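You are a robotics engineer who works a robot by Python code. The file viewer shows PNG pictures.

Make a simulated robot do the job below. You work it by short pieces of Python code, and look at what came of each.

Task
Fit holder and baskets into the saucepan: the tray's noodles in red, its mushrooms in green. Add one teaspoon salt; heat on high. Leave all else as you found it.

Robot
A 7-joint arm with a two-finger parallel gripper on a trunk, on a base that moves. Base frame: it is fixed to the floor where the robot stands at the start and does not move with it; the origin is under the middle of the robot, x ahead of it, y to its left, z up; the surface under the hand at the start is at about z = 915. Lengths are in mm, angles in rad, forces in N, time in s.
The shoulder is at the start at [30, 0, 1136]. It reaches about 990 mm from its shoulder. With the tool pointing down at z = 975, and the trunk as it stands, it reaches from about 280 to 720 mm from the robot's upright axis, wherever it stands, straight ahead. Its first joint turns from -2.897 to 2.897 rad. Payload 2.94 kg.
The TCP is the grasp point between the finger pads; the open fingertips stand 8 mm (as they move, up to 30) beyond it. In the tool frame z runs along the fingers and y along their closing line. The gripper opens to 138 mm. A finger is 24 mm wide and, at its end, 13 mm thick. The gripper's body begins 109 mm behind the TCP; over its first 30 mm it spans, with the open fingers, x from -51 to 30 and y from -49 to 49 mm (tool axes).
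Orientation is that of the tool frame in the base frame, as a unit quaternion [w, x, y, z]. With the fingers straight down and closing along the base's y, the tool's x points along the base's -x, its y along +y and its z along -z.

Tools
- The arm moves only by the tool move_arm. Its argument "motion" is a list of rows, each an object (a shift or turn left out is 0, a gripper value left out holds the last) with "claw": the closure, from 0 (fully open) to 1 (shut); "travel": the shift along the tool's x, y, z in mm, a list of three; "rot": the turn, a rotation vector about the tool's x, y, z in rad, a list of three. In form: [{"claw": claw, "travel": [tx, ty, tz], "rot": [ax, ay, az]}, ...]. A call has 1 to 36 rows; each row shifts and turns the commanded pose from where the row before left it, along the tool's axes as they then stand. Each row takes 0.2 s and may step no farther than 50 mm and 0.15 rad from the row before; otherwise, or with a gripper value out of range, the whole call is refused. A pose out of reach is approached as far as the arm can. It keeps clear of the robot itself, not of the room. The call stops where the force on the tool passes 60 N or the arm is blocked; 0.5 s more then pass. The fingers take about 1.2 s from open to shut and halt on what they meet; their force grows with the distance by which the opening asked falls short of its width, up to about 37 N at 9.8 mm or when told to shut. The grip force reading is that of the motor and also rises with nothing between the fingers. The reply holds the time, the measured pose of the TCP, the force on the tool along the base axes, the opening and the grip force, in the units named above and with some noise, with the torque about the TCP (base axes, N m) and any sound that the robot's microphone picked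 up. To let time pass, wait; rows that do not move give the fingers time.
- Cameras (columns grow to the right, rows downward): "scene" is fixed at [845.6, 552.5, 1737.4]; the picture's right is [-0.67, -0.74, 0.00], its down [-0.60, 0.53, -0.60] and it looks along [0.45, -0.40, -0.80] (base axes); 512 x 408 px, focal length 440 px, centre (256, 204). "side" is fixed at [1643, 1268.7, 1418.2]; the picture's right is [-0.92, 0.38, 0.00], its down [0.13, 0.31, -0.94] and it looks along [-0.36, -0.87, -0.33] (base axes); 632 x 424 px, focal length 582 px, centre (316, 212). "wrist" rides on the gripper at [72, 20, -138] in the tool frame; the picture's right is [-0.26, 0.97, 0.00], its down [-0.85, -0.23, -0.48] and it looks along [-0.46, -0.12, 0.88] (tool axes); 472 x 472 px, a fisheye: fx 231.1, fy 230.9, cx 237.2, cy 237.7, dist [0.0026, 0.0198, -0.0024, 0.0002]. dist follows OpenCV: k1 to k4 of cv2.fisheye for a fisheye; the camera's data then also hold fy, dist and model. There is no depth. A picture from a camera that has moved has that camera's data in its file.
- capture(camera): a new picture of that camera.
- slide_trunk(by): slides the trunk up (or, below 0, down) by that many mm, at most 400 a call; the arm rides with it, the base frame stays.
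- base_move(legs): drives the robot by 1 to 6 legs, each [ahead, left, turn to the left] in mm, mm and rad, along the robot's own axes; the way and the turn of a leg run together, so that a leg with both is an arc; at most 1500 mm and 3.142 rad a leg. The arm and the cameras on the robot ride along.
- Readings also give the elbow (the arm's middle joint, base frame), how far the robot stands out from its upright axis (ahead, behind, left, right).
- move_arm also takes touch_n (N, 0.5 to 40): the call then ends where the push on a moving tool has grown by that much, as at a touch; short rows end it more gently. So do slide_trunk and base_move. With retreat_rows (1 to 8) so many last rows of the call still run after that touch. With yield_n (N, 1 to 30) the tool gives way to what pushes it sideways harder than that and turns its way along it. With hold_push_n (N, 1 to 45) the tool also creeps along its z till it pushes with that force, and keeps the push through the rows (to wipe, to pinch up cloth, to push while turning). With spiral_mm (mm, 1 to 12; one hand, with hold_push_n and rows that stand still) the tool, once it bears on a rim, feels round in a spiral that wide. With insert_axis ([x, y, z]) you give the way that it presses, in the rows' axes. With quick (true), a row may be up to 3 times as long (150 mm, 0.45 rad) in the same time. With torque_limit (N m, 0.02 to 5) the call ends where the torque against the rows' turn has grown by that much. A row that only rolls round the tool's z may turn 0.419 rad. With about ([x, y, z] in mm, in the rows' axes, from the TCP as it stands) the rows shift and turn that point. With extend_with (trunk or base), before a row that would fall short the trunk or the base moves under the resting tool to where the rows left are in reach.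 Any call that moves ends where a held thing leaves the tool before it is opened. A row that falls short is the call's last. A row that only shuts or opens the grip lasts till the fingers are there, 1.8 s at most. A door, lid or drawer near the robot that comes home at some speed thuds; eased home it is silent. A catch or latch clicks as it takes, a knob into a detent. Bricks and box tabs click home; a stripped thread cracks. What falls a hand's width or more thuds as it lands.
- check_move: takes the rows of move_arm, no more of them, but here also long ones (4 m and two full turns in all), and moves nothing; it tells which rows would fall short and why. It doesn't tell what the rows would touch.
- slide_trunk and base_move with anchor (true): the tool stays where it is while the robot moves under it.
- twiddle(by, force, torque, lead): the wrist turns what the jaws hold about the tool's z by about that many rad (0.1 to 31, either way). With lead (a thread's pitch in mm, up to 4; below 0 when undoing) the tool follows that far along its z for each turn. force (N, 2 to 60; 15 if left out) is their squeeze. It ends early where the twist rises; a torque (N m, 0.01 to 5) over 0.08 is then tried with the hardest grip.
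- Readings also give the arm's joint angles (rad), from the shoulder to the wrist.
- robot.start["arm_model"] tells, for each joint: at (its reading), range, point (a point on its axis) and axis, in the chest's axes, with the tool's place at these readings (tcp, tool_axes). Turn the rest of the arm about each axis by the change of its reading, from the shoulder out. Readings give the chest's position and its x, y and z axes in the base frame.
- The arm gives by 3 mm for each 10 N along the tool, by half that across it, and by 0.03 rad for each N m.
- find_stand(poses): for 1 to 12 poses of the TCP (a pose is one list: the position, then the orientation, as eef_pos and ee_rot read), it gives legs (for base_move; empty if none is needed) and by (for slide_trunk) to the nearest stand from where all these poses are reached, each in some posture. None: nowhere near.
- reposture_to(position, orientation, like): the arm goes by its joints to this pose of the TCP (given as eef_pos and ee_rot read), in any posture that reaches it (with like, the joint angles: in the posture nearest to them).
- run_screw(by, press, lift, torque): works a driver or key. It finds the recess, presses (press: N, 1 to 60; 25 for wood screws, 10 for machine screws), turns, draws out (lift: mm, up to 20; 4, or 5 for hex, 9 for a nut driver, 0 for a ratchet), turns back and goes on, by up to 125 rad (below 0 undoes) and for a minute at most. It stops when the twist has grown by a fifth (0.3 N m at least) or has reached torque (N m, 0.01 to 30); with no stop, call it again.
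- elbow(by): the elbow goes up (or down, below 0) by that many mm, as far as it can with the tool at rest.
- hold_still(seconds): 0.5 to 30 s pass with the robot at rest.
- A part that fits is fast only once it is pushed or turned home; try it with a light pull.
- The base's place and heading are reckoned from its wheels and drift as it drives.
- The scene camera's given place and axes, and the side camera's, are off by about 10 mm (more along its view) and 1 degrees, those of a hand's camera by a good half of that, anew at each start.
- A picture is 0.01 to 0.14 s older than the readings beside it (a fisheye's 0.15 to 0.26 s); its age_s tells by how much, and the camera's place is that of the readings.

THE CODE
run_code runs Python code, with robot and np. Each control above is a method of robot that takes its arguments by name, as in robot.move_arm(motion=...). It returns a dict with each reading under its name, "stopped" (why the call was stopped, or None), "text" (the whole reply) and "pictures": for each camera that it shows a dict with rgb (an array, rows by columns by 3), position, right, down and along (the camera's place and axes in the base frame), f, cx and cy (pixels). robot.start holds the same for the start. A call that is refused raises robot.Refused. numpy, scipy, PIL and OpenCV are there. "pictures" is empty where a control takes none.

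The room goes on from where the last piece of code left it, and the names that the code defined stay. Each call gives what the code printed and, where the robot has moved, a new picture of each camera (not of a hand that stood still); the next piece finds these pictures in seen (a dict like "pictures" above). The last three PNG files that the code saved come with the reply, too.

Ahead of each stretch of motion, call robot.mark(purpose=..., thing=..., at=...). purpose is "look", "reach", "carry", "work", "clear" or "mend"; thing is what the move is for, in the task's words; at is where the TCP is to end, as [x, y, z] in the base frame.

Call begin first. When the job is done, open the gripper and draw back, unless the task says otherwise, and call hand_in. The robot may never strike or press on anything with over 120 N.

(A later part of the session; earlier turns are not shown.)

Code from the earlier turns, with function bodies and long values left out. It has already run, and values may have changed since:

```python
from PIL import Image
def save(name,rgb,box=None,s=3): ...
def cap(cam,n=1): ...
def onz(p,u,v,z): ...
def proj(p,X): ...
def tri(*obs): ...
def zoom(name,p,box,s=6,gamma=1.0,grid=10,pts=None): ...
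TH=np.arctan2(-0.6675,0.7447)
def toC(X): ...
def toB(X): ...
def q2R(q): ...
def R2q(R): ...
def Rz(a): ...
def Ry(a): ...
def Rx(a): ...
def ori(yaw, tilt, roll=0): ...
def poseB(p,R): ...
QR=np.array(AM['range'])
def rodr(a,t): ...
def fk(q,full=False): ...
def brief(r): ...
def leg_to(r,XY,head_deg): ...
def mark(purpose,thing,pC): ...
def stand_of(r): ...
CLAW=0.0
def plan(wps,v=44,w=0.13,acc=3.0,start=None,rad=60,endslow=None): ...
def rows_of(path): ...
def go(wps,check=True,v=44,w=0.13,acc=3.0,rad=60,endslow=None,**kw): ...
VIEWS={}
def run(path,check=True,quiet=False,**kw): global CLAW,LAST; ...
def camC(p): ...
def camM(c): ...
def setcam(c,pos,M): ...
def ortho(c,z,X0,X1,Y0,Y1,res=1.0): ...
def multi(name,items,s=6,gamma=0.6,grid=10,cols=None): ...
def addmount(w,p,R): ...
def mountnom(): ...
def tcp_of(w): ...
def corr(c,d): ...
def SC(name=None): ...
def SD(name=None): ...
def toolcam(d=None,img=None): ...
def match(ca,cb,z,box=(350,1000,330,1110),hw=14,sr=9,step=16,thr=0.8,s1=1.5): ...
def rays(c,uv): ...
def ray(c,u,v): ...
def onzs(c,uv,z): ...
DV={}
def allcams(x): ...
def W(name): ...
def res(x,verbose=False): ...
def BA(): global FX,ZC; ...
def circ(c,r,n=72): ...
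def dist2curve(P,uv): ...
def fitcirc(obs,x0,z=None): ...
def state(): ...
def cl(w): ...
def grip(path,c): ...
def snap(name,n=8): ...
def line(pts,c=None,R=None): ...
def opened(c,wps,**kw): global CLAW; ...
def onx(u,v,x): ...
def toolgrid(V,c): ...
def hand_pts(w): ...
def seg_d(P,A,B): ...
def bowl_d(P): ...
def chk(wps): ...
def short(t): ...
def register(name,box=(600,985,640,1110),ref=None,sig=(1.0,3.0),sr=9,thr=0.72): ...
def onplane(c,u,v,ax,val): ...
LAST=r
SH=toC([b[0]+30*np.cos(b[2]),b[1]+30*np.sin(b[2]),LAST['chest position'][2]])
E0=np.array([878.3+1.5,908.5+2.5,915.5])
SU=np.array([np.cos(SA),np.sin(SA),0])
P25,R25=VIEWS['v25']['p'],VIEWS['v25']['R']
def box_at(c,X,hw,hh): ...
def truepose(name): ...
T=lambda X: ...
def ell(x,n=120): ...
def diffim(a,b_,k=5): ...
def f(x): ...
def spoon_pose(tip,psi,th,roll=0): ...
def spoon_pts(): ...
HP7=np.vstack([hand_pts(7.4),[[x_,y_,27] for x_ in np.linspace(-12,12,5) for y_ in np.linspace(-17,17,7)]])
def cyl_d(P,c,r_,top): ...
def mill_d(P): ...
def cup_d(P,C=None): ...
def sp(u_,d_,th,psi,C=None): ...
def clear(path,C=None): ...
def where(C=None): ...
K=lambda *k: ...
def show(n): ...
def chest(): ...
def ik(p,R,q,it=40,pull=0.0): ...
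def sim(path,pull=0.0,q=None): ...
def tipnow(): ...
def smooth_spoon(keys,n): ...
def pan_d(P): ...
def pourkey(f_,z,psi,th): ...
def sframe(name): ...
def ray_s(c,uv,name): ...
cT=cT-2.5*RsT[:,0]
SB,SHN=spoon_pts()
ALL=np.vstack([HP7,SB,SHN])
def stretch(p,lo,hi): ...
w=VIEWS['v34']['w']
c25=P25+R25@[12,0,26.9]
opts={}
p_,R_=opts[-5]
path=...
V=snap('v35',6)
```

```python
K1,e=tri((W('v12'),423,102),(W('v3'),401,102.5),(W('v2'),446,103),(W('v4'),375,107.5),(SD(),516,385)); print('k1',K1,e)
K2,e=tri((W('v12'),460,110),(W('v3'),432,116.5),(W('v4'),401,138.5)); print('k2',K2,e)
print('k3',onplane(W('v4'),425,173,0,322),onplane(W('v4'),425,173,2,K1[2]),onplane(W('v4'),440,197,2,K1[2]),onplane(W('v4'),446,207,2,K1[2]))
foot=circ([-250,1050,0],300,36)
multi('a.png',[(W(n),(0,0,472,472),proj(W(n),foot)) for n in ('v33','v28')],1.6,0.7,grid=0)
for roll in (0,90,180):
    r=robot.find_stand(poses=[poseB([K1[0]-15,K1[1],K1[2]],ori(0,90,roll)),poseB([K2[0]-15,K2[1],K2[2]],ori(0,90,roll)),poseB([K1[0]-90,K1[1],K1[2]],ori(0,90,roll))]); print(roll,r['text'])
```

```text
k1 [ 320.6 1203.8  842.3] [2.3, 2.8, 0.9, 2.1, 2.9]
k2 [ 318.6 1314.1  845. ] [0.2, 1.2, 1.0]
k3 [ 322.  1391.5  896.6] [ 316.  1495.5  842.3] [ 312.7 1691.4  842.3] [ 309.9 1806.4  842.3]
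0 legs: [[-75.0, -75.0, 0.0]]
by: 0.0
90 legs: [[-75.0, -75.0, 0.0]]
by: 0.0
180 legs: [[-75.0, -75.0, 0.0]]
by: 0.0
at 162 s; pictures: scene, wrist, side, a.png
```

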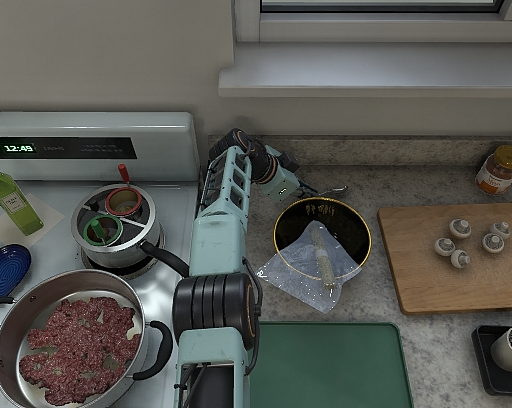

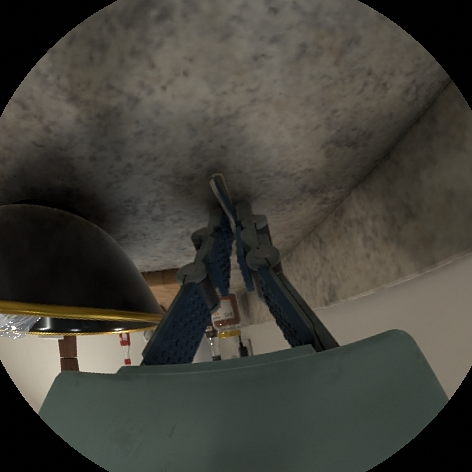

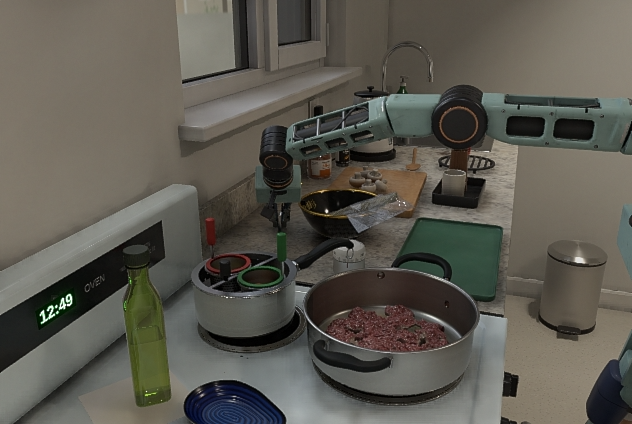

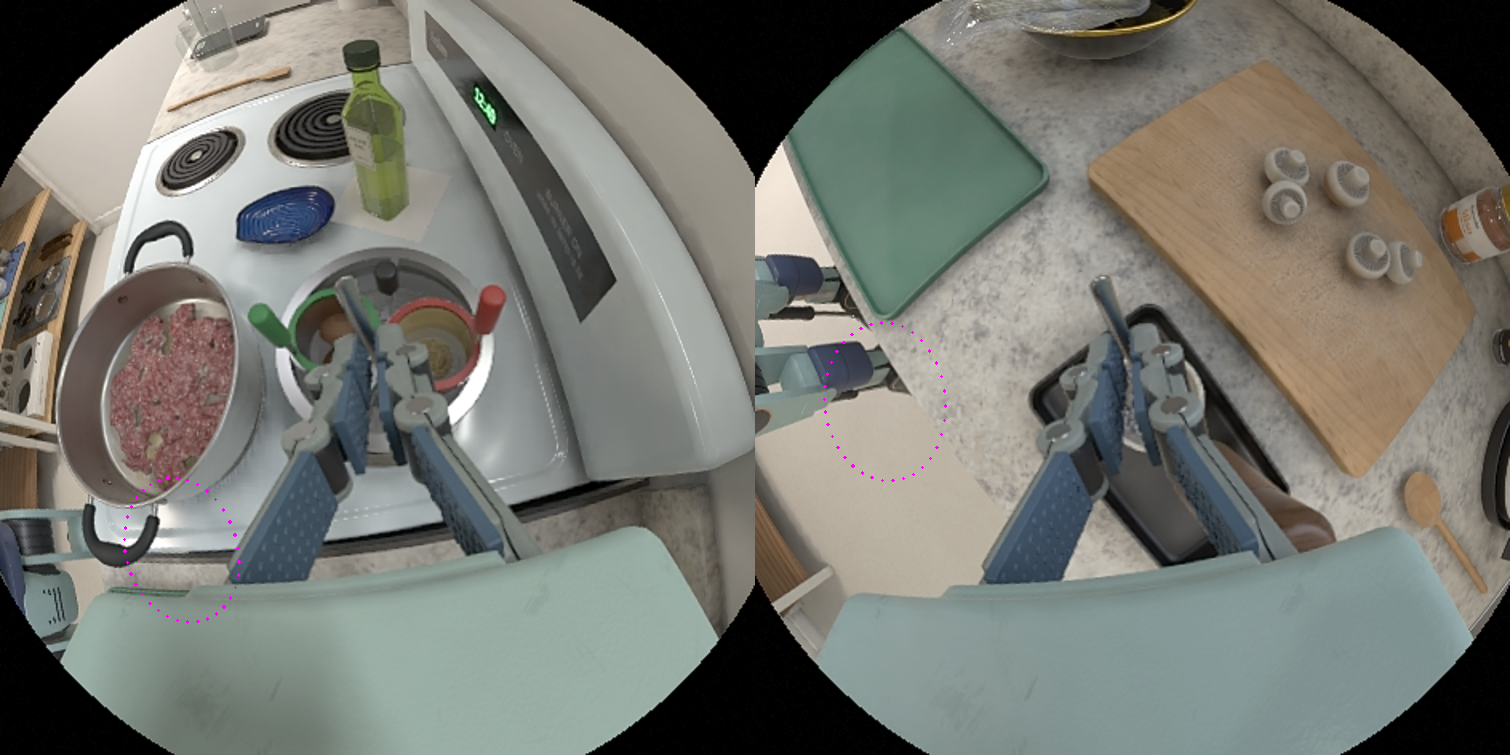

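```python
import inspect
p,R=state()
print(p,R)
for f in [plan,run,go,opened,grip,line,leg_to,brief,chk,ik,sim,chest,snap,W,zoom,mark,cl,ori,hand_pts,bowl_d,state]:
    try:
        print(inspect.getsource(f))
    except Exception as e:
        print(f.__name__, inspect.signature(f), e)
print(LAST['text'])
```

```text
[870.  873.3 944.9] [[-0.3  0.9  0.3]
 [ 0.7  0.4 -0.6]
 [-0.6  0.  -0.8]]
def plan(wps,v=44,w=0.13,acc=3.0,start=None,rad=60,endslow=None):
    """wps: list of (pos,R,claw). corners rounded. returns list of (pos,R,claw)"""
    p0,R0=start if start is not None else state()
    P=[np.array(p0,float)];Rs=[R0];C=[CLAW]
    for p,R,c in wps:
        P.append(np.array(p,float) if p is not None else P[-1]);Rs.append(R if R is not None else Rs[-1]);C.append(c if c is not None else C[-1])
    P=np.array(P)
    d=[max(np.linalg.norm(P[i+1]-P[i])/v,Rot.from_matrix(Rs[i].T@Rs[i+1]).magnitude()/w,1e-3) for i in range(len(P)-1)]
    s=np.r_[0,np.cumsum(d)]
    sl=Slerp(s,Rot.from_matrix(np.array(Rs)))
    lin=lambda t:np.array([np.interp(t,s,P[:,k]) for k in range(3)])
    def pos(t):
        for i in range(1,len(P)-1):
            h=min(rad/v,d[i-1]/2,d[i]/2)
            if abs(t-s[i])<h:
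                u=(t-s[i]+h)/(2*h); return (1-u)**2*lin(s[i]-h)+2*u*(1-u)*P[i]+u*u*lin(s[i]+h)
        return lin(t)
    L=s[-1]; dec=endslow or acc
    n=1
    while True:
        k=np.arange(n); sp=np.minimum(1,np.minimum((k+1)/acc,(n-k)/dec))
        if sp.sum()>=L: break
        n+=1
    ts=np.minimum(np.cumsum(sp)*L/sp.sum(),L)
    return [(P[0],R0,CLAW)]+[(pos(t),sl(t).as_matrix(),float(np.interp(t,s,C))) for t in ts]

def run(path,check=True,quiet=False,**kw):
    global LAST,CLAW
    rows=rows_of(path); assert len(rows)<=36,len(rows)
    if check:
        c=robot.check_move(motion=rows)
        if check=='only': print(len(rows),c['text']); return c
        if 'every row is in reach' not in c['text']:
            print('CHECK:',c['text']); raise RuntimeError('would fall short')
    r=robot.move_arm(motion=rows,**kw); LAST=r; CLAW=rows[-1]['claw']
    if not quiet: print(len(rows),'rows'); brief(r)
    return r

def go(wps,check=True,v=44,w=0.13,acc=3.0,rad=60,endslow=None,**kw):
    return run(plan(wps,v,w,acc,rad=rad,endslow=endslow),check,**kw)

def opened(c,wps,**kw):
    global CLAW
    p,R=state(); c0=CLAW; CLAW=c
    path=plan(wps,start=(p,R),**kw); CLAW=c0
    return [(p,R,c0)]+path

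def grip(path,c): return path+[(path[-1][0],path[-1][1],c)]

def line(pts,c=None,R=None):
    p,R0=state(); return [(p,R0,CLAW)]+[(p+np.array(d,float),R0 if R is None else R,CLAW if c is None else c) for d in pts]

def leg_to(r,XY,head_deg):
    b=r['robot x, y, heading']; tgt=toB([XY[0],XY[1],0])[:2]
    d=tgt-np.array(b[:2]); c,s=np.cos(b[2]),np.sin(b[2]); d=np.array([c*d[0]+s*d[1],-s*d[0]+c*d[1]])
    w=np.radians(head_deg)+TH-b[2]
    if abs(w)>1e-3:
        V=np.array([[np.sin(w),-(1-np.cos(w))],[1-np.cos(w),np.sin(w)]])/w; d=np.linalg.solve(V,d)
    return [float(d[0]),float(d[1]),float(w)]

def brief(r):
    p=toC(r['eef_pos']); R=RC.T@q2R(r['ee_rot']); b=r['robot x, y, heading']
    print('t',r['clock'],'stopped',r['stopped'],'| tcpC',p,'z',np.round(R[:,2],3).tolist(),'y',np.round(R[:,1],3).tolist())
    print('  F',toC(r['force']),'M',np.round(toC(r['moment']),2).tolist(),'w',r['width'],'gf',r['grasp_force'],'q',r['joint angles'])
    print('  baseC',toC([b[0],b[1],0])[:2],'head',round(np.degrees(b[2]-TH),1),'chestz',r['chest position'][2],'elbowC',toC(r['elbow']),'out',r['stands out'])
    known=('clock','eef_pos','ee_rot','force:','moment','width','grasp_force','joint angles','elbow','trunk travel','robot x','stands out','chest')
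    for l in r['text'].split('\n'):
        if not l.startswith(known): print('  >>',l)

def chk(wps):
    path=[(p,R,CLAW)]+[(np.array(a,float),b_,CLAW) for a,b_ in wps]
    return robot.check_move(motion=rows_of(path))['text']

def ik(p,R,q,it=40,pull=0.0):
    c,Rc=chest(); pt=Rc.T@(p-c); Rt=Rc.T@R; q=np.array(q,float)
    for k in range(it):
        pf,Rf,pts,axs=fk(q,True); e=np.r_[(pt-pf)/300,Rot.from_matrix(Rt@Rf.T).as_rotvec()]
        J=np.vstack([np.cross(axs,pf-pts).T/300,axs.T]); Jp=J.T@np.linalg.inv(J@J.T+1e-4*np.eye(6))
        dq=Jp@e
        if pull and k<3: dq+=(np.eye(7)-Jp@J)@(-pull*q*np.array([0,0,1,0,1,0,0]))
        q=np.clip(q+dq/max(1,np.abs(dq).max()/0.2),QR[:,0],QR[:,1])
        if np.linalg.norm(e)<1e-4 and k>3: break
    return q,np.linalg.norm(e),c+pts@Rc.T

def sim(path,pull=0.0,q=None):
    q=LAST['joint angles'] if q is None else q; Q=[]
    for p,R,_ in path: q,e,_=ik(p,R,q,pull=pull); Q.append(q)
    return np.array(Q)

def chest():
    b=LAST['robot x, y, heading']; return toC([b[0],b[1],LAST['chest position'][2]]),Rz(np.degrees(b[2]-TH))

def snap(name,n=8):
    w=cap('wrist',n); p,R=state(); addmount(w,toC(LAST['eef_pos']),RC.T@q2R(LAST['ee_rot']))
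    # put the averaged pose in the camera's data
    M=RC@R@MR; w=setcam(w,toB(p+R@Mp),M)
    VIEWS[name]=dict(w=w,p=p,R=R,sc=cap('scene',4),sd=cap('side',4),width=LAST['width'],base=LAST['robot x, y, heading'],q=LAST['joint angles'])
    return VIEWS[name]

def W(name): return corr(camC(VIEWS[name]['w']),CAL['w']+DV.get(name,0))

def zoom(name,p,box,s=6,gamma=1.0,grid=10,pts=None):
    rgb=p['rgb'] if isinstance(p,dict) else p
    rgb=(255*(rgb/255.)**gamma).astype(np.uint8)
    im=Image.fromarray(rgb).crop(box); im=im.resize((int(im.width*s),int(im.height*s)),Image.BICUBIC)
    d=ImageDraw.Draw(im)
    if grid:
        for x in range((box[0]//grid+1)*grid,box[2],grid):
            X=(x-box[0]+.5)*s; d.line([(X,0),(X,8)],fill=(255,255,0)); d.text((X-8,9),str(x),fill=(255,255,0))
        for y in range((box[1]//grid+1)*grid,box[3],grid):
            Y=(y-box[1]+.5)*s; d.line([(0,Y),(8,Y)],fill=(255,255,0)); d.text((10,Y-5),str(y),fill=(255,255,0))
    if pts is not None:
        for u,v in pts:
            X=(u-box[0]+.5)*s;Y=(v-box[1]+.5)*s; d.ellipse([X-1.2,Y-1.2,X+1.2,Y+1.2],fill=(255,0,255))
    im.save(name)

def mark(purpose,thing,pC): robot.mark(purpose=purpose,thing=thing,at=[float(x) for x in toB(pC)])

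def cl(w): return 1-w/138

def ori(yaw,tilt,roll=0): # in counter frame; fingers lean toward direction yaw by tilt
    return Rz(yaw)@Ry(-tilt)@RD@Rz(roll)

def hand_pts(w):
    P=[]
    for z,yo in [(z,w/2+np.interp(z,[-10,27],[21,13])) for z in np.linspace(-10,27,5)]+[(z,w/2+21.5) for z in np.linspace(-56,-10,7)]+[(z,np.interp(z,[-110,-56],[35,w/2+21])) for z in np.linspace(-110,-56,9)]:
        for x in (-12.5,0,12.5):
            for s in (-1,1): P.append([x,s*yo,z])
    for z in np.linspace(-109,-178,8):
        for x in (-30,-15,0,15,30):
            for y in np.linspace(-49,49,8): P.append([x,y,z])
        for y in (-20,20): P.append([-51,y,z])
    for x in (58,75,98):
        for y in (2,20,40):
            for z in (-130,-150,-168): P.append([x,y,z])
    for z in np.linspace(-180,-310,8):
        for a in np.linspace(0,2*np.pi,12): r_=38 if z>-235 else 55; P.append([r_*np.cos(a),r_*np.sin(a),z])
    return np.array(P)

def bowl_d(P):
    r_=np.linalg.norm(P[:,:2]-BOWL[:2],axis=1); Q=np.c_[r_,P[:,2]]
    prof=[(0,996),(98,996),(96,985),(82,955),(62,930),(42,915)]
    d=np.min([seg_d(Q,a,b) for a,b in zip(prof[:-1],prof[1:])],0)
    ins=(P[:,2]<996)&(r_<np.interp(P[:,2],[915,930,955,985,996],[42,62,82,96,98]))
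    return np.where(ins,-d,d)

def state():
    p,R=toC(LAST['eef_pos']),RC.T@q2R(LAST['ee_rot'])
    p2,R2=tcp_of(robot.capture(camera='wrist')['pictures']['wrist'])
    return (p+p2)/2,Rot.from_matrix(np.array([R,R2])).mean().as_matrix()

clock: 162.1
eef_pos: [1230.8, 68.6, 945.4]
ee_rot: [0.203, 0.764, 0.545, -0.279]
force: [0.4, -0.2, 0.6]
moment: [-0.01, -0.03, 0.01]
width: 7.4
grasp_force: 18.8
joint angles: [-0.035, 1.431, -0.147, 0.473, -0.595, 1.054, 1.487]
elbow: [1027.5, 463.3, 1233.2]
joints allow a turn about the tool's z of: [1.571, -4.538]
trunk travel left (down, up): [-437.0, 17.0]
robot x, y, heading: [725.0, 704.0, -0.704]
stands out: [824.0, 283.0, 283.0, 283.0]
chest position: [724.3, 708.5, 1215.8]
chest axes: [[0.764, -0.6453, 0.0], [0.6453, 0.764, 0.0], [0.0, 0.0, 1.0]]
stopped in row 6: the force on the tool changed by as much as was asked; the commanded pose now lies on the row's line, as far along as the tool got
at 162 s; pictures: none, as the robot has not moved
```

```python
p,R=state()
for d in ([0,0,0],[0,0,2],[0,3,20],[0,6,45],[-5,18,85],[-10,30,125],[-60,60,200]):
    P=p+np.array(d)+hand_pts(20)@R.T
    print(d, round(bowl_d(P).min(),1), round(P[:,2].min(),1))
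snap('v36',4)
zoom('a.png',VIEWS['v36']['sc'],(0,0,512,408),2,0.8,50)
zoom('b.png',VIEWS['v36']['sd'],(0,0,632,424),2,0.8,50)
zoom('c.png',VIEWS['v36']['w'],(0,0,472,472),2,0.8,50)
```

```text
[0, 0, 0] 11.1 916.1
[0, 0, 2] 11.3 918.1
[0, 3, 20] 13.1 936.1
[0, 6, 45] 15.7 961.1
[-5, 18, 85] 27.2 1001.1
[-10, 30, 125] 51.6 1041.1
[-60, 60, 200] 120.1 1116.1
at 162 s; pictures: a.png, b.png, c.png
```

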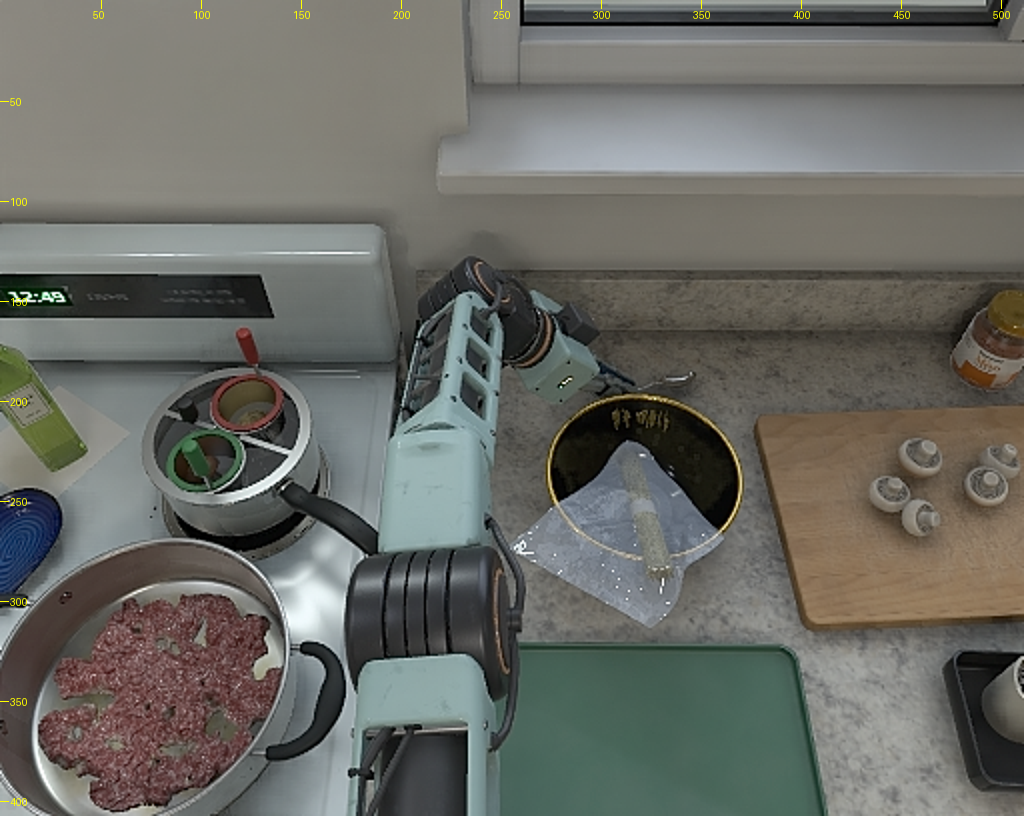

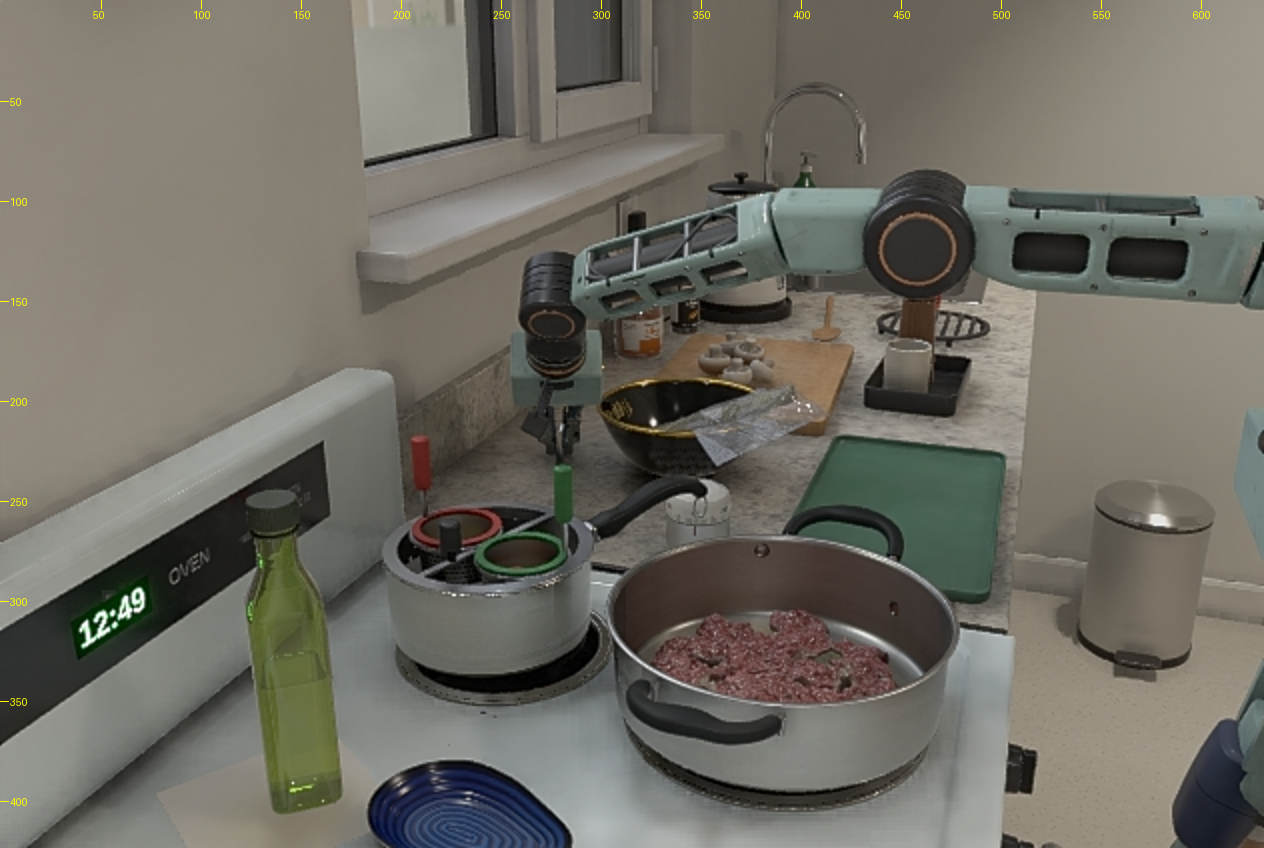

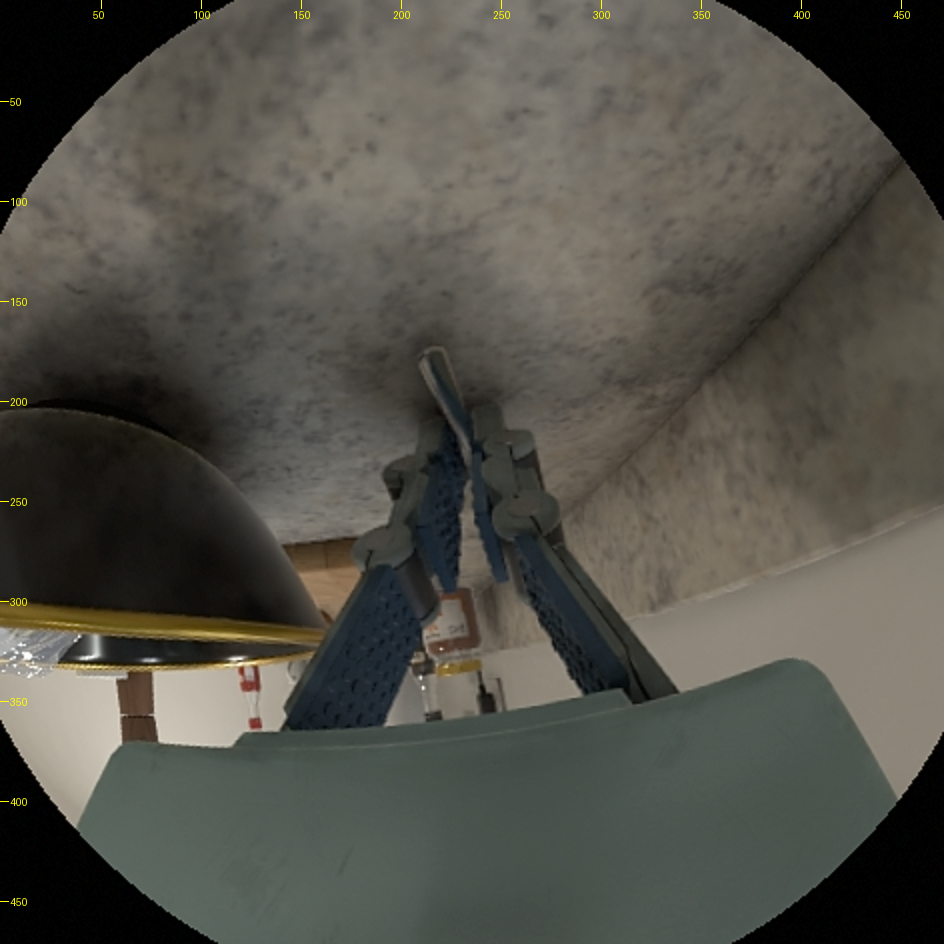

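```python
print(QR.T)
def with_base(XY,head,cz):
    L=dict(LAST); b=toB([XY[0],XY[1],0]); L['robot x, y, heading']=[b[0],b[1],np.radians(head)+TH]; L['chest position']=[b[0],b[1],cz]; return L
p,R=state()
ret=[(p+[0,6,45],R,cl(20)),(p+[-10,30,125],R,cl(20)),(np.array([640,1010,1170.]),ori(0,55),cl(40))]
path=plan(ret); Q=sim(path); print(len(path),np.round(Q[-1],2).tolist())
qret=Q[-1]
L0=LAST
for XY,head in [((-100,950),1.5),((-150,1008),1.5),((-250,1008),1.5),((-250,1100),1.5),((-300,1200),1.5),((-350,1250),1.5),((-400,1250),1.5),((-200,1008),25),((-120,950),40)]:
  for cz in (1216,1050):
    LAST=with_base(XY,head,cz)
    try:
        c,Rc=chest(); pf,Rf=fk(qret)[:2]; ps=c+Rc@pf; Rs_=Rc@Rf
        out=[]
        for KY in (1204,1314):
            pa=plan([(np.array([240,1260,980.]),ori(0,75),None),(np.array([250,KY,843.]),ori(0,90),None),(np.array([310,KY,843.]),ori(0,90),None)],start=(ps,Rs_))
            Q=sim(pa,q=qret); q,e,pts=ik(pa[-1][0],pa[-1][1],Q[-1])
            out.append((np.round(q,2).tolist(),round(e,3),np.round(pts[3]).tolist()))
        print(XY,head,cz,np.round(ps)); [print('    ',o) for o in out]
    finally: LAST=L0
```

```text
[[-2.9 -1.5 -2.6  0.  -2.9 -2.  -3. ]
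 [ 2.9  2.1  2.6  2.6  2.9  2.   3. ]]
16 [0.75, 0.12, 0.75, 2.35, -2.86, 0.27, 2.83]
(-100, 950) 1.5 1216 [ 470.  951. 1170.]
     ([-0.61, 1.67, 0.38, 1.93, -2.47, 2.01, 3.0], np.float64(0.235), [207.0, 1173.0, 1148.0])
     ([-0.87, 1.61, 0.38, 1.65, -2.27, 1.94, 2.99], np.float64(0.0), [145.0, 1238.0, 1169.0])
(-100, 950) 1.5 1050 [ 470.  951. 1004.]
     ([-0.61, 1.2, 0.46, 2.33, -2.26, 2.01, 3.0], np.float64(0.185), [199.0, 1170.0, 1153.0])
     ([-0.83, 1.16, 0.45, 2.03, -2.13, 1.93, 2.94], np.float64(0.0), [143.0, 1219.0, 1165.0])
(-150, 1008) 1.5 1216 [ 420. 1009. 1170.]
     ([-0.4, 1.66, 0.31, 1.97, -2.7, 2.01, 3.0], np.float64(0.198), [200.0, 1164.0, 1151.0])
     ([-0.65, 1.61, 0.37, 1.75, -2.47, 1.97, 2.99], np.float64(0.0), [151.0, 1243.0, 1168.0])
(-150, 1008) 1.5 1050 [ 420. 1009. 1004.]
     ([-0.39, 1.19, 0.4, 2.39, -2.52, 2.01, 3.0], np.float64(0.147), [191.0, 1160.0, 1156.0])
     ([-0.65, 1.15, 0.42, 2.14, -2.3, 1.93, 2.97], np.float64(0.0), [138.0, 1232.0, 1170.0])
(-250, 1008) 1.5 1216 [ 320. 1009. 1170.]
     ([-0.32, 1.58, 0.25, 1.8, -2.79, 1.88, 2.98], np.float64(0.0), [115.0, 1139.0, 1180.0])
     ([-0.45, 1.62, 0.4, 1.59, -2.71, 1.81, 2.81], np.float64(0.0), [91.0, 1186.0, 1166.0])
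(-250, 1008) 1.5 1050 [ 320. 1009. 1004.]
     ([-0.22, 1.13, 0.38, 2.2, -2.73, 1.85, 2.89], np.float64(0.0), [106.0, 1105.0, 1173.0])
     ([-0.4, 1.19, 0.48, 1.97, -2.58, 1.8, 2.75], np.float64(0.0), [88.0, 1165.0, 1157.0])
(-250, 1100) 1.5 1216 [ 320. 1101. 1170.]
     ([-0.17, 1.57, 0.14, 1.92, -2.86, 1.94, 3.0], np.float64(0.137), [132.0, 1175.0, 1181.0])
     ([-0.33, 1.59, 0.29, 1.78, -2.79, 1.88, 2.95], np.float64(0.0), [113.0, 1235.0, 1177.0])
(-250, 1100) 1.5 1050 [ 320. 1101. 1004.]
     ([-0.12, 1.1, 0.21, 2.32, -2.86, 1.88, 3.0], np.float64(0.054), [112.0, 1156.0, 1183.0])
     ([-0.18, 1.17, 0.47, 2.16, -2.76, 1.88, 2.8], np.float64(0.0), [113.0, 1187.0, 1162.0])
(-300, 1200) 1.5 1216 [ 270. 1201. 1170.]
     ([-0.04, 1.53, -0.04, 1.88, -2.86, 1.81, 3.0], np.float64(0.376), [90.0, 1224.0, 1196.0])
     ([-0.18, 1.55, 0.12, 1.8, -2.86, 1.79, 3.0], np.float64(0.113), [82.0, 1280.0, 1191.0])
(-300, 1200) 1.5 1050 [ 270. 1201. 1004.]
     ([-0.0, 1.05, -0.01, 2.28, -2.86, 1.73, 3.0], np.float64(0.396), [59.0, 1210.0, 1200.0])
     ([-0.14, 1.08, 0.18, 2.18, -2.86, 1.72, 3.0], np.float64(0.042), [57.0, 1263.0, 1190.0])
(-350, 1250) 1.5 1216 [ 220. 1251. 1170.]
     ([0.02, 1.51, -0.12, 1.77, -2.86, 1.67, 3.0], np.float64(0.48), [41.0, 1249.0, 1203.0])
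     ([-0.12, 1.53, 0.03, 1.71, -2.86, 1.66, 3.0], np.float64(0.225), [37.0, 1304.0, 1197.0])
(-350, 1250) 1.5 1050 [ 220. 1251. 1004.]
     ([0.08, 1.04, -0.07, 2.16, -2.86, 1.59, 3.0], np.float64(0.541), [6.0, 1232.0, 1204.0])
     ([-0.08, 1.07, 0.07, 2.09, -2.86, 1.59, 3.0], np.float64(0.205), [9.0, 1289.0, 1194.0])
(-400, 1250) 1.5 1216 [ 170. 1251. 1170.]
     ([0.02, 1.52, -0.12, 1.61, -2.86, 1.53, 3.0], np.float64(0.458), [-9.0, 1248.0, 1200.0])
     ([-0.12, 1.54, 0.01, 1.56, -2.86, 1.52, 3.0], np.float64(0.213), [-13.0, 1305.0, 1193.0])
(-400, 1250) 1.5 1050 [ 170. 1251. 1004.]
     ([0.09, 1.06, -0.05, 2.0, -2.86, 1.46, 3.0], np.float64(0.519), [-40.0, 1228.0, 1197.0])
     ([-0.09, 1.09, 0.05, 1.94, -2.86, 1.45, 3.0], np.float64(0.205), [-38.0, 1290.0, 1187.0])
(-200, 1008) 25 1216 [ 322. 1236. 1170.]
     ([0.1, 1.62, 0.28, 1.91, -2.79, 2.01, 3.0], np.float64(0.022), [162.0, 1148.0, 1167.0])
     ([-0.17, 1.59, 0.32, 1.7, -2.55, 1.88, 2.96], np.float64(0.0), [117.0, 1233.0, 1176.0])
(-200, 1008) 25 1050 [ 322. 1236. 1004.]
     ([0.12, 1.14, 0.35, 2.32, -2.65, 1.97, 2.99], np.float64(0.0), [147.0, 1139.0, 1171.0])
     ([-0.12, 1.14, 0.4, 2.09, -2.44, 1.85, 2.9], np.float64(0.0), [110.0, 1211.0, 1171.0])
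(-120, 950) 40 1216 [ 325. 1305. 1170.]
     ([0.15, 1.66, 0.35, 1.93, -2.56, 2.01, 3.0], np.float64(0.194), [200.0, 1166.0, 1152.0])
     ([-0.11, 1.61, 0.37, 1.68, -2.35, 1.94, 2.99], np.float64(0.0), [141.0, 1238.0, 1170.0])
(-120, 950) 40 1050 [ 325. 1305. 1004.]
     ([0.15, 1.19, 0.44, 2.34, -2.37, 2.01, 3.0], np.float64(0.143), [191.0, 1160.0, 1156.0])
     ([-0.12, 1.14, 0.39, 2.06, -2.18, 1.88, 2.96], np.float64(0.0), [127.0, 1226.0, 1172.0])
at 162 s; pictures: none, as the robot has not moved
```

```python
G=np.array([[-300+283*np.cos(a),1230+283*np.sin(a),0] for a in np.linspace(0,2*np.pi,24,endpoint=False)])
for n in VIEWS:
    try:
        c=W(n); uv=np.array([proj(c,g) for g in G]); ok=(np.linalg.norm(uv-237,axis=1)<260)&(uv>0).all(1)&(uv<472).all(1)
        print(n,np.round(VIEWS[n]['p']),ok.sum(),np.round(uv.mean(0)))
    except Exception as e: print(n,e)
c=SD('v36'); print(np.round([proj(c,g) for g in G[::4]]))
```

```text
v2 [ 393.  629. 1182.] 38 [[309.  10.]]
v3 [ 450.  830. 1164.] 31 [[317. -30.]]
v4 [ 459.  980. 1065.] 24 [[343. -60.]]
v5 [ 473. 1022.  967.] 24 [[350. -72.]]
v6 [ 759. 1318. 1072.] 24 [[ 228. -188.]]
v7 [ 761. 1316. 1044.] 24 [[ 230. -193.]]
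v8 [ 690. 1160. 1165.] 24 [[ 147. -170.]]
v9 [ 510.  832. 1062.] 24 [[  85. -159.]]
v10 [ 820. 1256. 1166.] 24 [[ 333. -170.]]
v11 [ 816. 1254. 1080.] 24 [[ 344. -177.]]
v12 [ 393.  845. 1065.] 27 [[292. -47.]]
v13 [ 681. 1279. 1170.] 24 [[279. -75.]]
v14 [ 683. 1278. 1081.] 24 [[284. -84.]]
v15 [529. 767. 955.] 24 [[ 176. -171.]]
v16 [ 782. 1260. 1048.] 24 [[ 296. -164.]]
v17 [463. 768. 958.] 24 [[ 197. -117.]]
v18 [ 709. 1291. 1048.] 24 [[ 230. -128.]]
v19 [404. 768. 954.] 24 [[209. -99.]]
v20 [ 710. 1291. 1050.] 24 [[ 229. -128.]]
v21 [ 841.  936. 1034.] 7 [[-72. -45.]]
v22 [ 840.  936. 1033.] 7 [[-72. -43.]]
v23 [881. 871. 957.] 8 [[-97. -38.]]
v24 [881. 871. 946.] 8 [[-100.  -38.]]
v25 [881. 872. 944.] 8 [[-100.  -40.]]
v26 [ 541.  739. 1100.] 24 [[ 134. -221.]]
v27 [ 542.  624. 1133.] 48 [[ 50. 143.]]
v28 [ 512.  547. 1049.] 48 [[ 61. 233.]]
v29 [ 515.  563. 1039.] 42 [[ 24. 187.]]
v30 [ 523.  614. 1030.] 24 [[-109.   93.]]
v31 [ 732.  793. 1155.] 24 [[-108.   83.]]
v32 [ 660. 1211. 1075.] 17 [[  55. -172.]]
v33 [ 751. 1215. 1111.] 48 [[103. 317.]]
v34 [ 745. 1196. 1138.] 48 [[ 62. 239.]]
v35 [870. 873. 945.] 11 [[-98. -12.]]
v36 [870. 873. 945.] 11 [[-98. -12.]]
[[[ 653.  810.]]

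 [[ 795. 1068.]]

 [[1067. 1201.]]

 [[1065.  973.]]

 [[ 872.  754.]]

 [[ 708.  699.]]]
at 162 s; pictures: none, as the robot has not moved
```

```python
multi('a.png',[(W(n),(0,40,240,420),proj(W(n),G)) for n in ('v27','v28','v34')],2.2,0.6,50)
zoom('b.png',W('v2'),(100,0,472,200),3.5,0.6,50,proj(W('v2'),G))
```

```text
at 162 s; pictures: a.png, b.png
```

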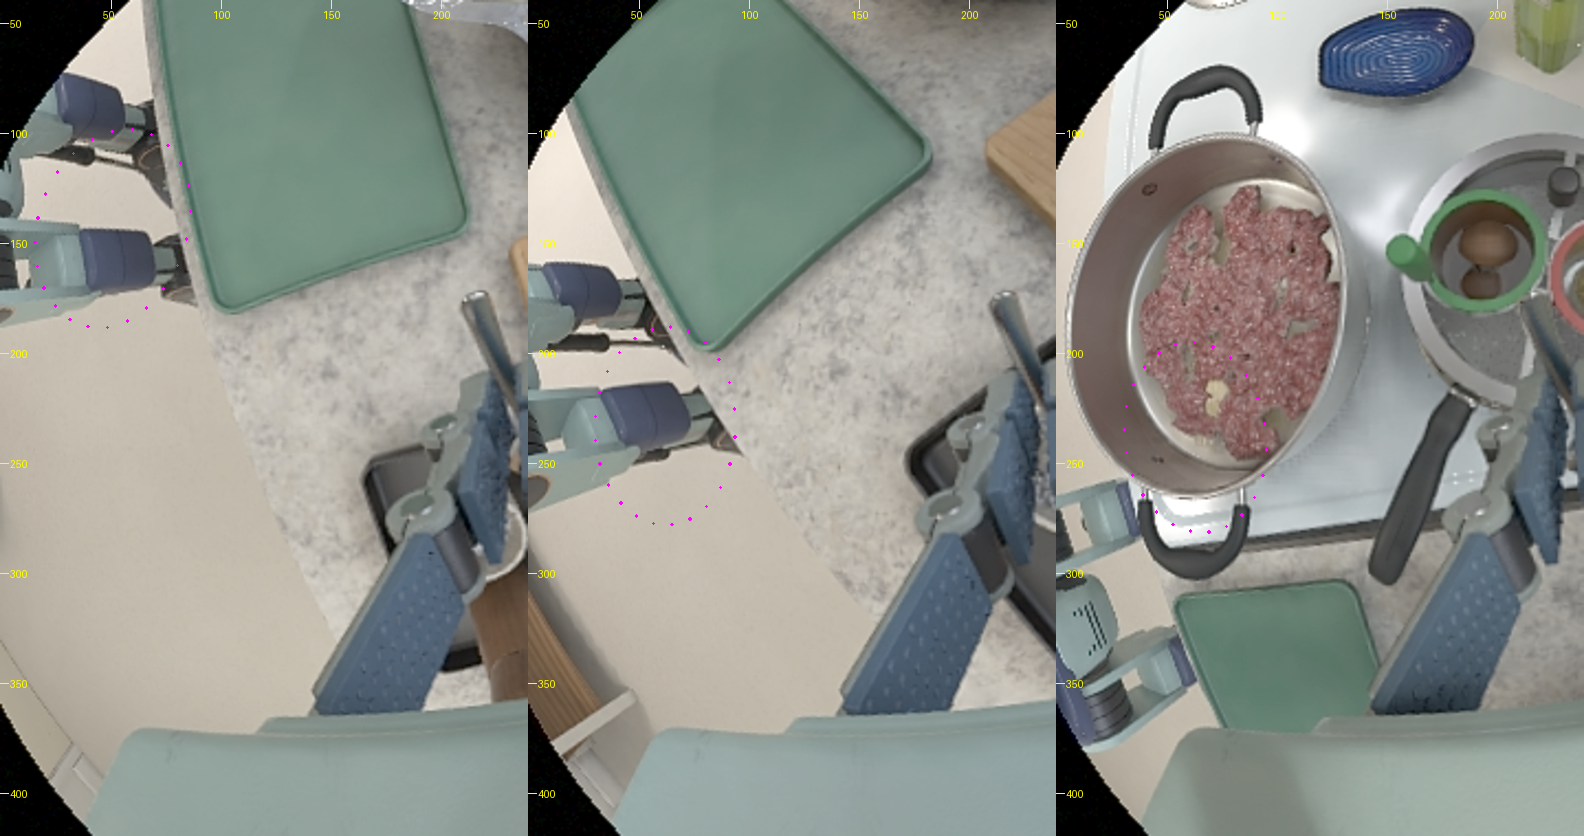

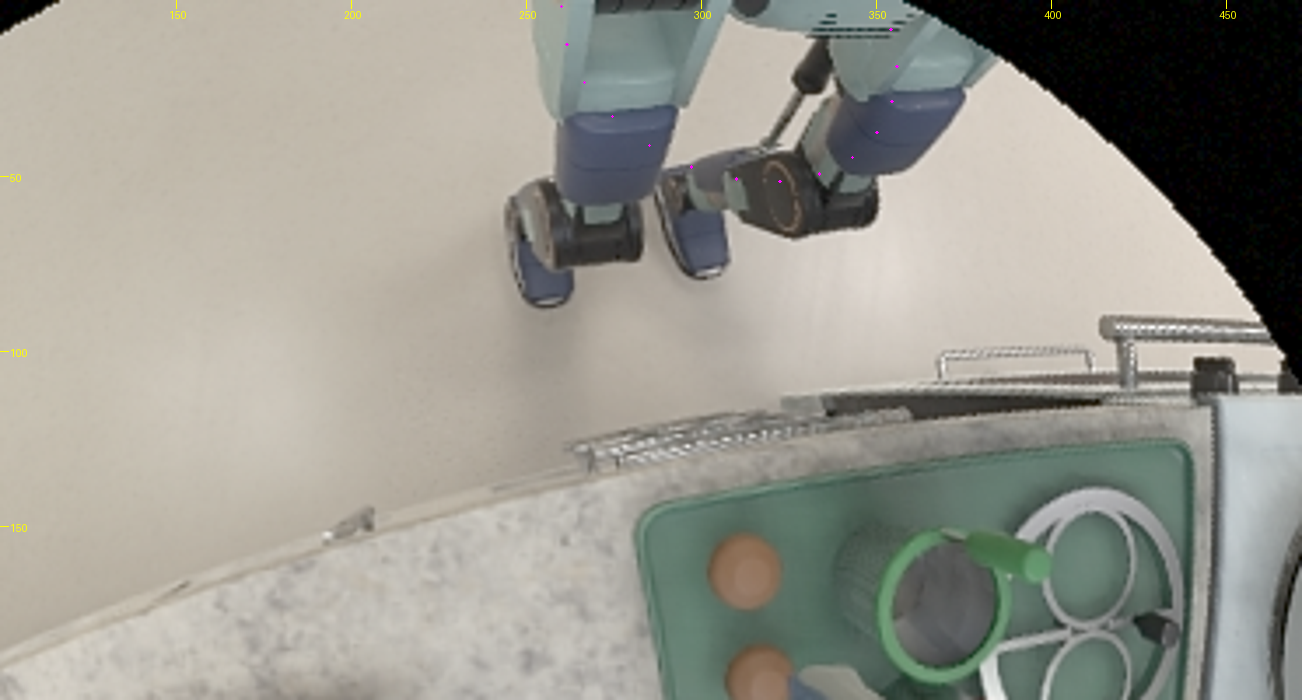

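```python
import cv2
xs=np.arange(400,-2400,-8.); ys=np.arange(2800,-400,-8.)
XX,YY=np.meshgrid(xs,ys,indexing='ij'); P=np.c_[XX.ravel(),YY.ravel(),np.zeros(XX.size)]
ims=[]
for n in ('v2','v27','v28','v29'):
    c=W(n); uv=proj(c,P).astype(np.float32).reshape(XX.shape+(2,))
    im=cv2.remap(np.asarray(c['rgb']).astype(np.uint8),uv[...,0],uv[...,1],cv2.INTER_LINEAR)
    im=np.ascontiguousarray(im); cv2.circle(im,(int((2800-1200)/8),int((400+300)/8)),int(283/8),(255,0,255),1)
    ims.append(im)
Image.fromarray(np.hstack(ims)).save('a.png')
p,R=state()
for tilt,PT in ((30,[700,1010,1110]),(20,[700,1010,1110]),(35,[720,1010,1110])):
    ret=[(p+[0,6,45],R,cl(20)),(p+[-10,30,125],R,cl(20)),(np.array(PT,float),ori(0,tilt),cl(40))]
    path=plan(ret); Q=sim(path); print(len(path),np.round(Q[-1],2).tolist(),min(bowl_d(a+hand_pts(30)@b.T).min() for a,b,_ in path))
    qret=Q[-1]
    for XY,head in [((-250,1200),1.5),((-300,1200),1.5),((-300,1260),1.5)]:
        LAST=with_base(XY,head,1216)
        try:
            c,Rc=chest(); pf,Rf=fk(qret)[:2]; ps=c+Rc@pf; Rs_=Rc@Rf
            out=[]
            for KY in (1204,1314):
                pa=plan([(np.array([260,XY[1],1000.]),ori(0,55),None),(np.array([255,1260,870.]),ori(0,90),None),(np.array([280,KY,843.]),ori(0,90),None),(np.array([310,KY,843.]),ori(0,90),None)],start=(ps,Rs_))
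                Q=sim(pa,q=qret); q,e,pts=ik(pa[-1][0],pa[-1][1],Q[-1])
                out.append((np.round(q,2).tolist(),round(float(e),3),np.round(Q[:,5].min(),2)))
            print(XY,head,np.round(ps)); [print('    ',o) for o in out]
        finally: LAST=L0
```

```text
Traceback (most recent call last):
  File "code77", line 14, in <module>
    path=plan(ret); Q=sim(path); print(len(path),np.round(Q[-1],2).tolist(),min(bowl_d(a+hand_pts(30)@b.T).min() for a,b,_ in path))
                      ~~~^^^^^^
  File "code60", line 16, in sim
    for p,R,_ in path: q,e,_=ik(p,R,q,pull=pull); Q.append(q)
                             ~~^^^^^^^^^^^^^^^^^
  File "code60", line 7, in ik
    pf,Rf,pts,axs=fk(q,True); e=np.r_[(pt-pf)/300,Rot.from_matrix(Rt@Rf.T).as_rotvec()]
                  ~~^^^^^^^^
  File "code5", line 9, in fk
    pts.append(R@PT[i]+t);axs.append(R@AX[i])
               ~^~~~~~
ValueError: matmul: Input operand 1 does not have enough dimensions (has 0, gufunc core with signature (n?,k),(k,m?)->(n?,m?) requires 1)
at 162 s; pictures: a.png
```

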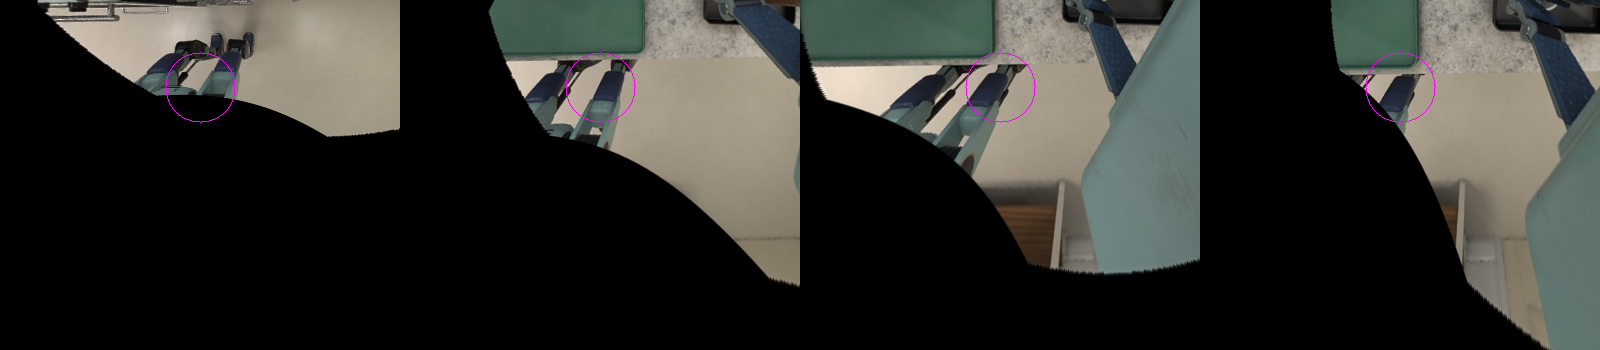

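```python
AM=robot.start['arm_model']; q0=np.array(AM['at']); PT=np.array(AM['point'])
p,R=state(); print(np.round(ik(p,R,LAST['joint angles'])[0],2).tolist(), LAST['joint angles'])
for tilt,pe in ((30,[700,1010,1110]),(20,[700,1010,1110]),(35,[720,1010,1110])):
    ret=[(p+[0,6,45],R,cl(20)),(p+[-10,30,125],R,cl(20)),(np.array(pe,float),ori(0,tilt),cl(40))]
    path=plan(ret); Q=sim(path); print(len(path),np.round(Q[-1],2).tolist(),min(bowl_d(a+hand_pts(30)@b.T).min() for a,b,_ in path))
    qret=Q[-1]
    for XY,head in [((-250,1200),1.5),((-300,1200),1.5),((-300,1260),1.5)]:
        LAST=with_base(XY,head,1216)
        try:
            c,Rc=chest(); pf,Rf=fk(qret)[:2]; ps=c+Rc@pf; Rs_=Rc@Rf
            out=[]
            for KY in (1204,1314):
                pa=plan([(np.array([260,XY[1],1000.]),ori(0,55),None),(np.array([255,1260,870.]),ori(0,90),None),(np.array([280,KY,843.]),ori(0,90),None),(np.array([310,KY,843.]),ori(0,90),None)],start=(ps,Rs_))
                Q=sim(pa,q=qret); q,e,pts=ik(pa[-1][0],pa[-1][1],Q[-1])
                out.append((np.round(q,2).tolist(),round(float(e),3),np.round(Q[:,5].min(),2)))
            print(XY,head,np.round(ps)); [print('    ',o) for o in out]
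        finally: LAST=L0
```

```text
[-0.05, 1.4, -0.15, 0.53, -0.6, 1.03, 1.51] [-0.035, 1.431, -0.147, 0.473, -0.595, 1.054, 1.487]
16 [0.39, 0.42, 0.45, 1.85, -0.47, 0.41, 0.39] 7.373179260035889
(-250, 1200) 1.5 [ 380. 1201. 1110.]
     ([-0.45, 1.65, -0.32, 1.96, 0.5, -1.84, 0.5], 0.0, np.float64(-1.94))
     ([-0.58, 1.57, -0.15, 1.9, 0.62, -1.76, 0.31], 0.0, np.float64(-1.92))
(-300, 1200) 1.5 [ 330. 1201. 1110.]
     ([-0.44, 1.63, -0.36, 1.84, 0.46, -1.71, 0.47], 0.0, np.float64(-1.8))
     ([-0.57, 1.57, -0.21, 1.79, 0.59, -1.63, 0.3], 0.0, np.float64(-1.78))
(-300, 1260) 1.5 [ 330. 1261. 1110.]
     ([-0.29, 1.65, -0.4, 1.83, 0.33, -1.76, 0.49], 0.0, np.float64(-1.88))
     ([-0.43, 1.58, -0.24, 1.83, 0.45, -1.71, 0.33], 0.0, np.float64(-1.86))
16 [0.37, 0.5, 0.46, 1.66, -0.36, 0.69, 0.27] 7.373179260035889
(-250, 1200) 1.5 [ 380. 1201. 1110.]
     ([-0.42, 1.64, -0.3, 1.96, 0.47, -1.85, 0.47], 0.0, np.float64(-1.96))
     ([-0.55, 1.57, -0.13, 1.9, 0.59, -1.78, 0.29], 0.0, np.float64(-1.94))
(-300, 1200) 1.5 [ 330. 1201. 1110.]
     ([-0.41, 1.62, -0.34, 1.84, 0.43, -1.72, 0.44], 0.0, np.float64(-1.82))
     ([-0.54, 1.56, -0.18, 1.79, 0.56, -1.65, 0.27], 0.0, np.float64(-1.81))
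(-300, 1260) 1.5 [ 330. 1261. 1110.]
     ([-0.26, 1.64, -0.38, 1.83, 0.29, -1.77, 0.46], 0.0, np.float64(-1.89))
     ([-0.4, 1.57, -0.21, 1.83, 0.42, -1.72, 0.3], 0.0, np.float64(-1.88))
15 [0.36, 0.44, 0.41, 1.86, -0.59, 0.3, 0.51] 7.373179260035889
(-250, 1200) 1.5 [ 400. 1201. 1110.]
     ([-0.49, 1.67, -0.34, 1.96, 0.53, -1.82, 0.53], 0.0, np.float64(-1.92))
     ([-0.62, 1.58, -0.17, 1.9, 0.65, -1.74, 0.34], 0.0, np.float64(-1.9))
(-300, 1200) 1.5 [ 350. 1201. 1110.]
     ([-0.47, 1.64, -0.39, 1.84, 0.49, -1.69, 0.51], 0.0, np.float64(-1.78))
     ([-0.61, 1.57, -0.24, 1.79, 0.61, -1.61, 0.32], 0.0, np.float64(-1.76))
(-300, 1260) 1.5 [ 350. 1261. 1110.]
     ([-0.32, 1.66, -0.43, 1.83, 0.36, -1.75, 0.52], 0.0, np.float64(-1.87))
     ([-0.47, 1.59, -0.26, 1.83, 0.48, -1.69, 0.36], 0.0, np.float64(-1.85))
at 162 s; pictures: none, as the robot has not moved
```

```python
p,R=state()
pe=np.array([700,1010,1100.])
c0=CLAW; CLAW=cl(20)
tail=plan([(p+[0,6,45],R,cl(20)),(p+[-10,30,120],R,cl(20)),(pe,ori(0,20),cl(45))],start=(p+[0,0,1.0],R)); CLAW=c0
path=[(p,R,c0),(p,R,cl(20))]+tail[1:]
mark('clear','teaspoon',pe)
r=run(path)
snap('v37',4)
zoom('a.png',VIEWS['v37']['sc'],(240,140,400,260),6,0.8,20)
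```

```text
16 rows
t 165.9 stopped None | tcpC [ 699.7 1008.6 1100.3] z [0.343, 0.003, -0.939] y [-0.002, 1.0, 0.002]
  F [-0.1 -0.5 -0.4] M [0.03, -0.04, 0.0] w 44.4 gf 0.0 q [0.389, 0.522, 0.469, 1.667, -0.368, 0.677, 0.264]
  baseC [  70.  1008.1] head 1.5 chestz 1216.9 elbowC [ 295.4  952.6 1512.1] out [654.0, 283.0, 283.0, 283.0]
  >> joints allow a turn about the tool's z of: [3.665, -3.84]
at 166 s; pictures: scene, wrist, side, a.png
```

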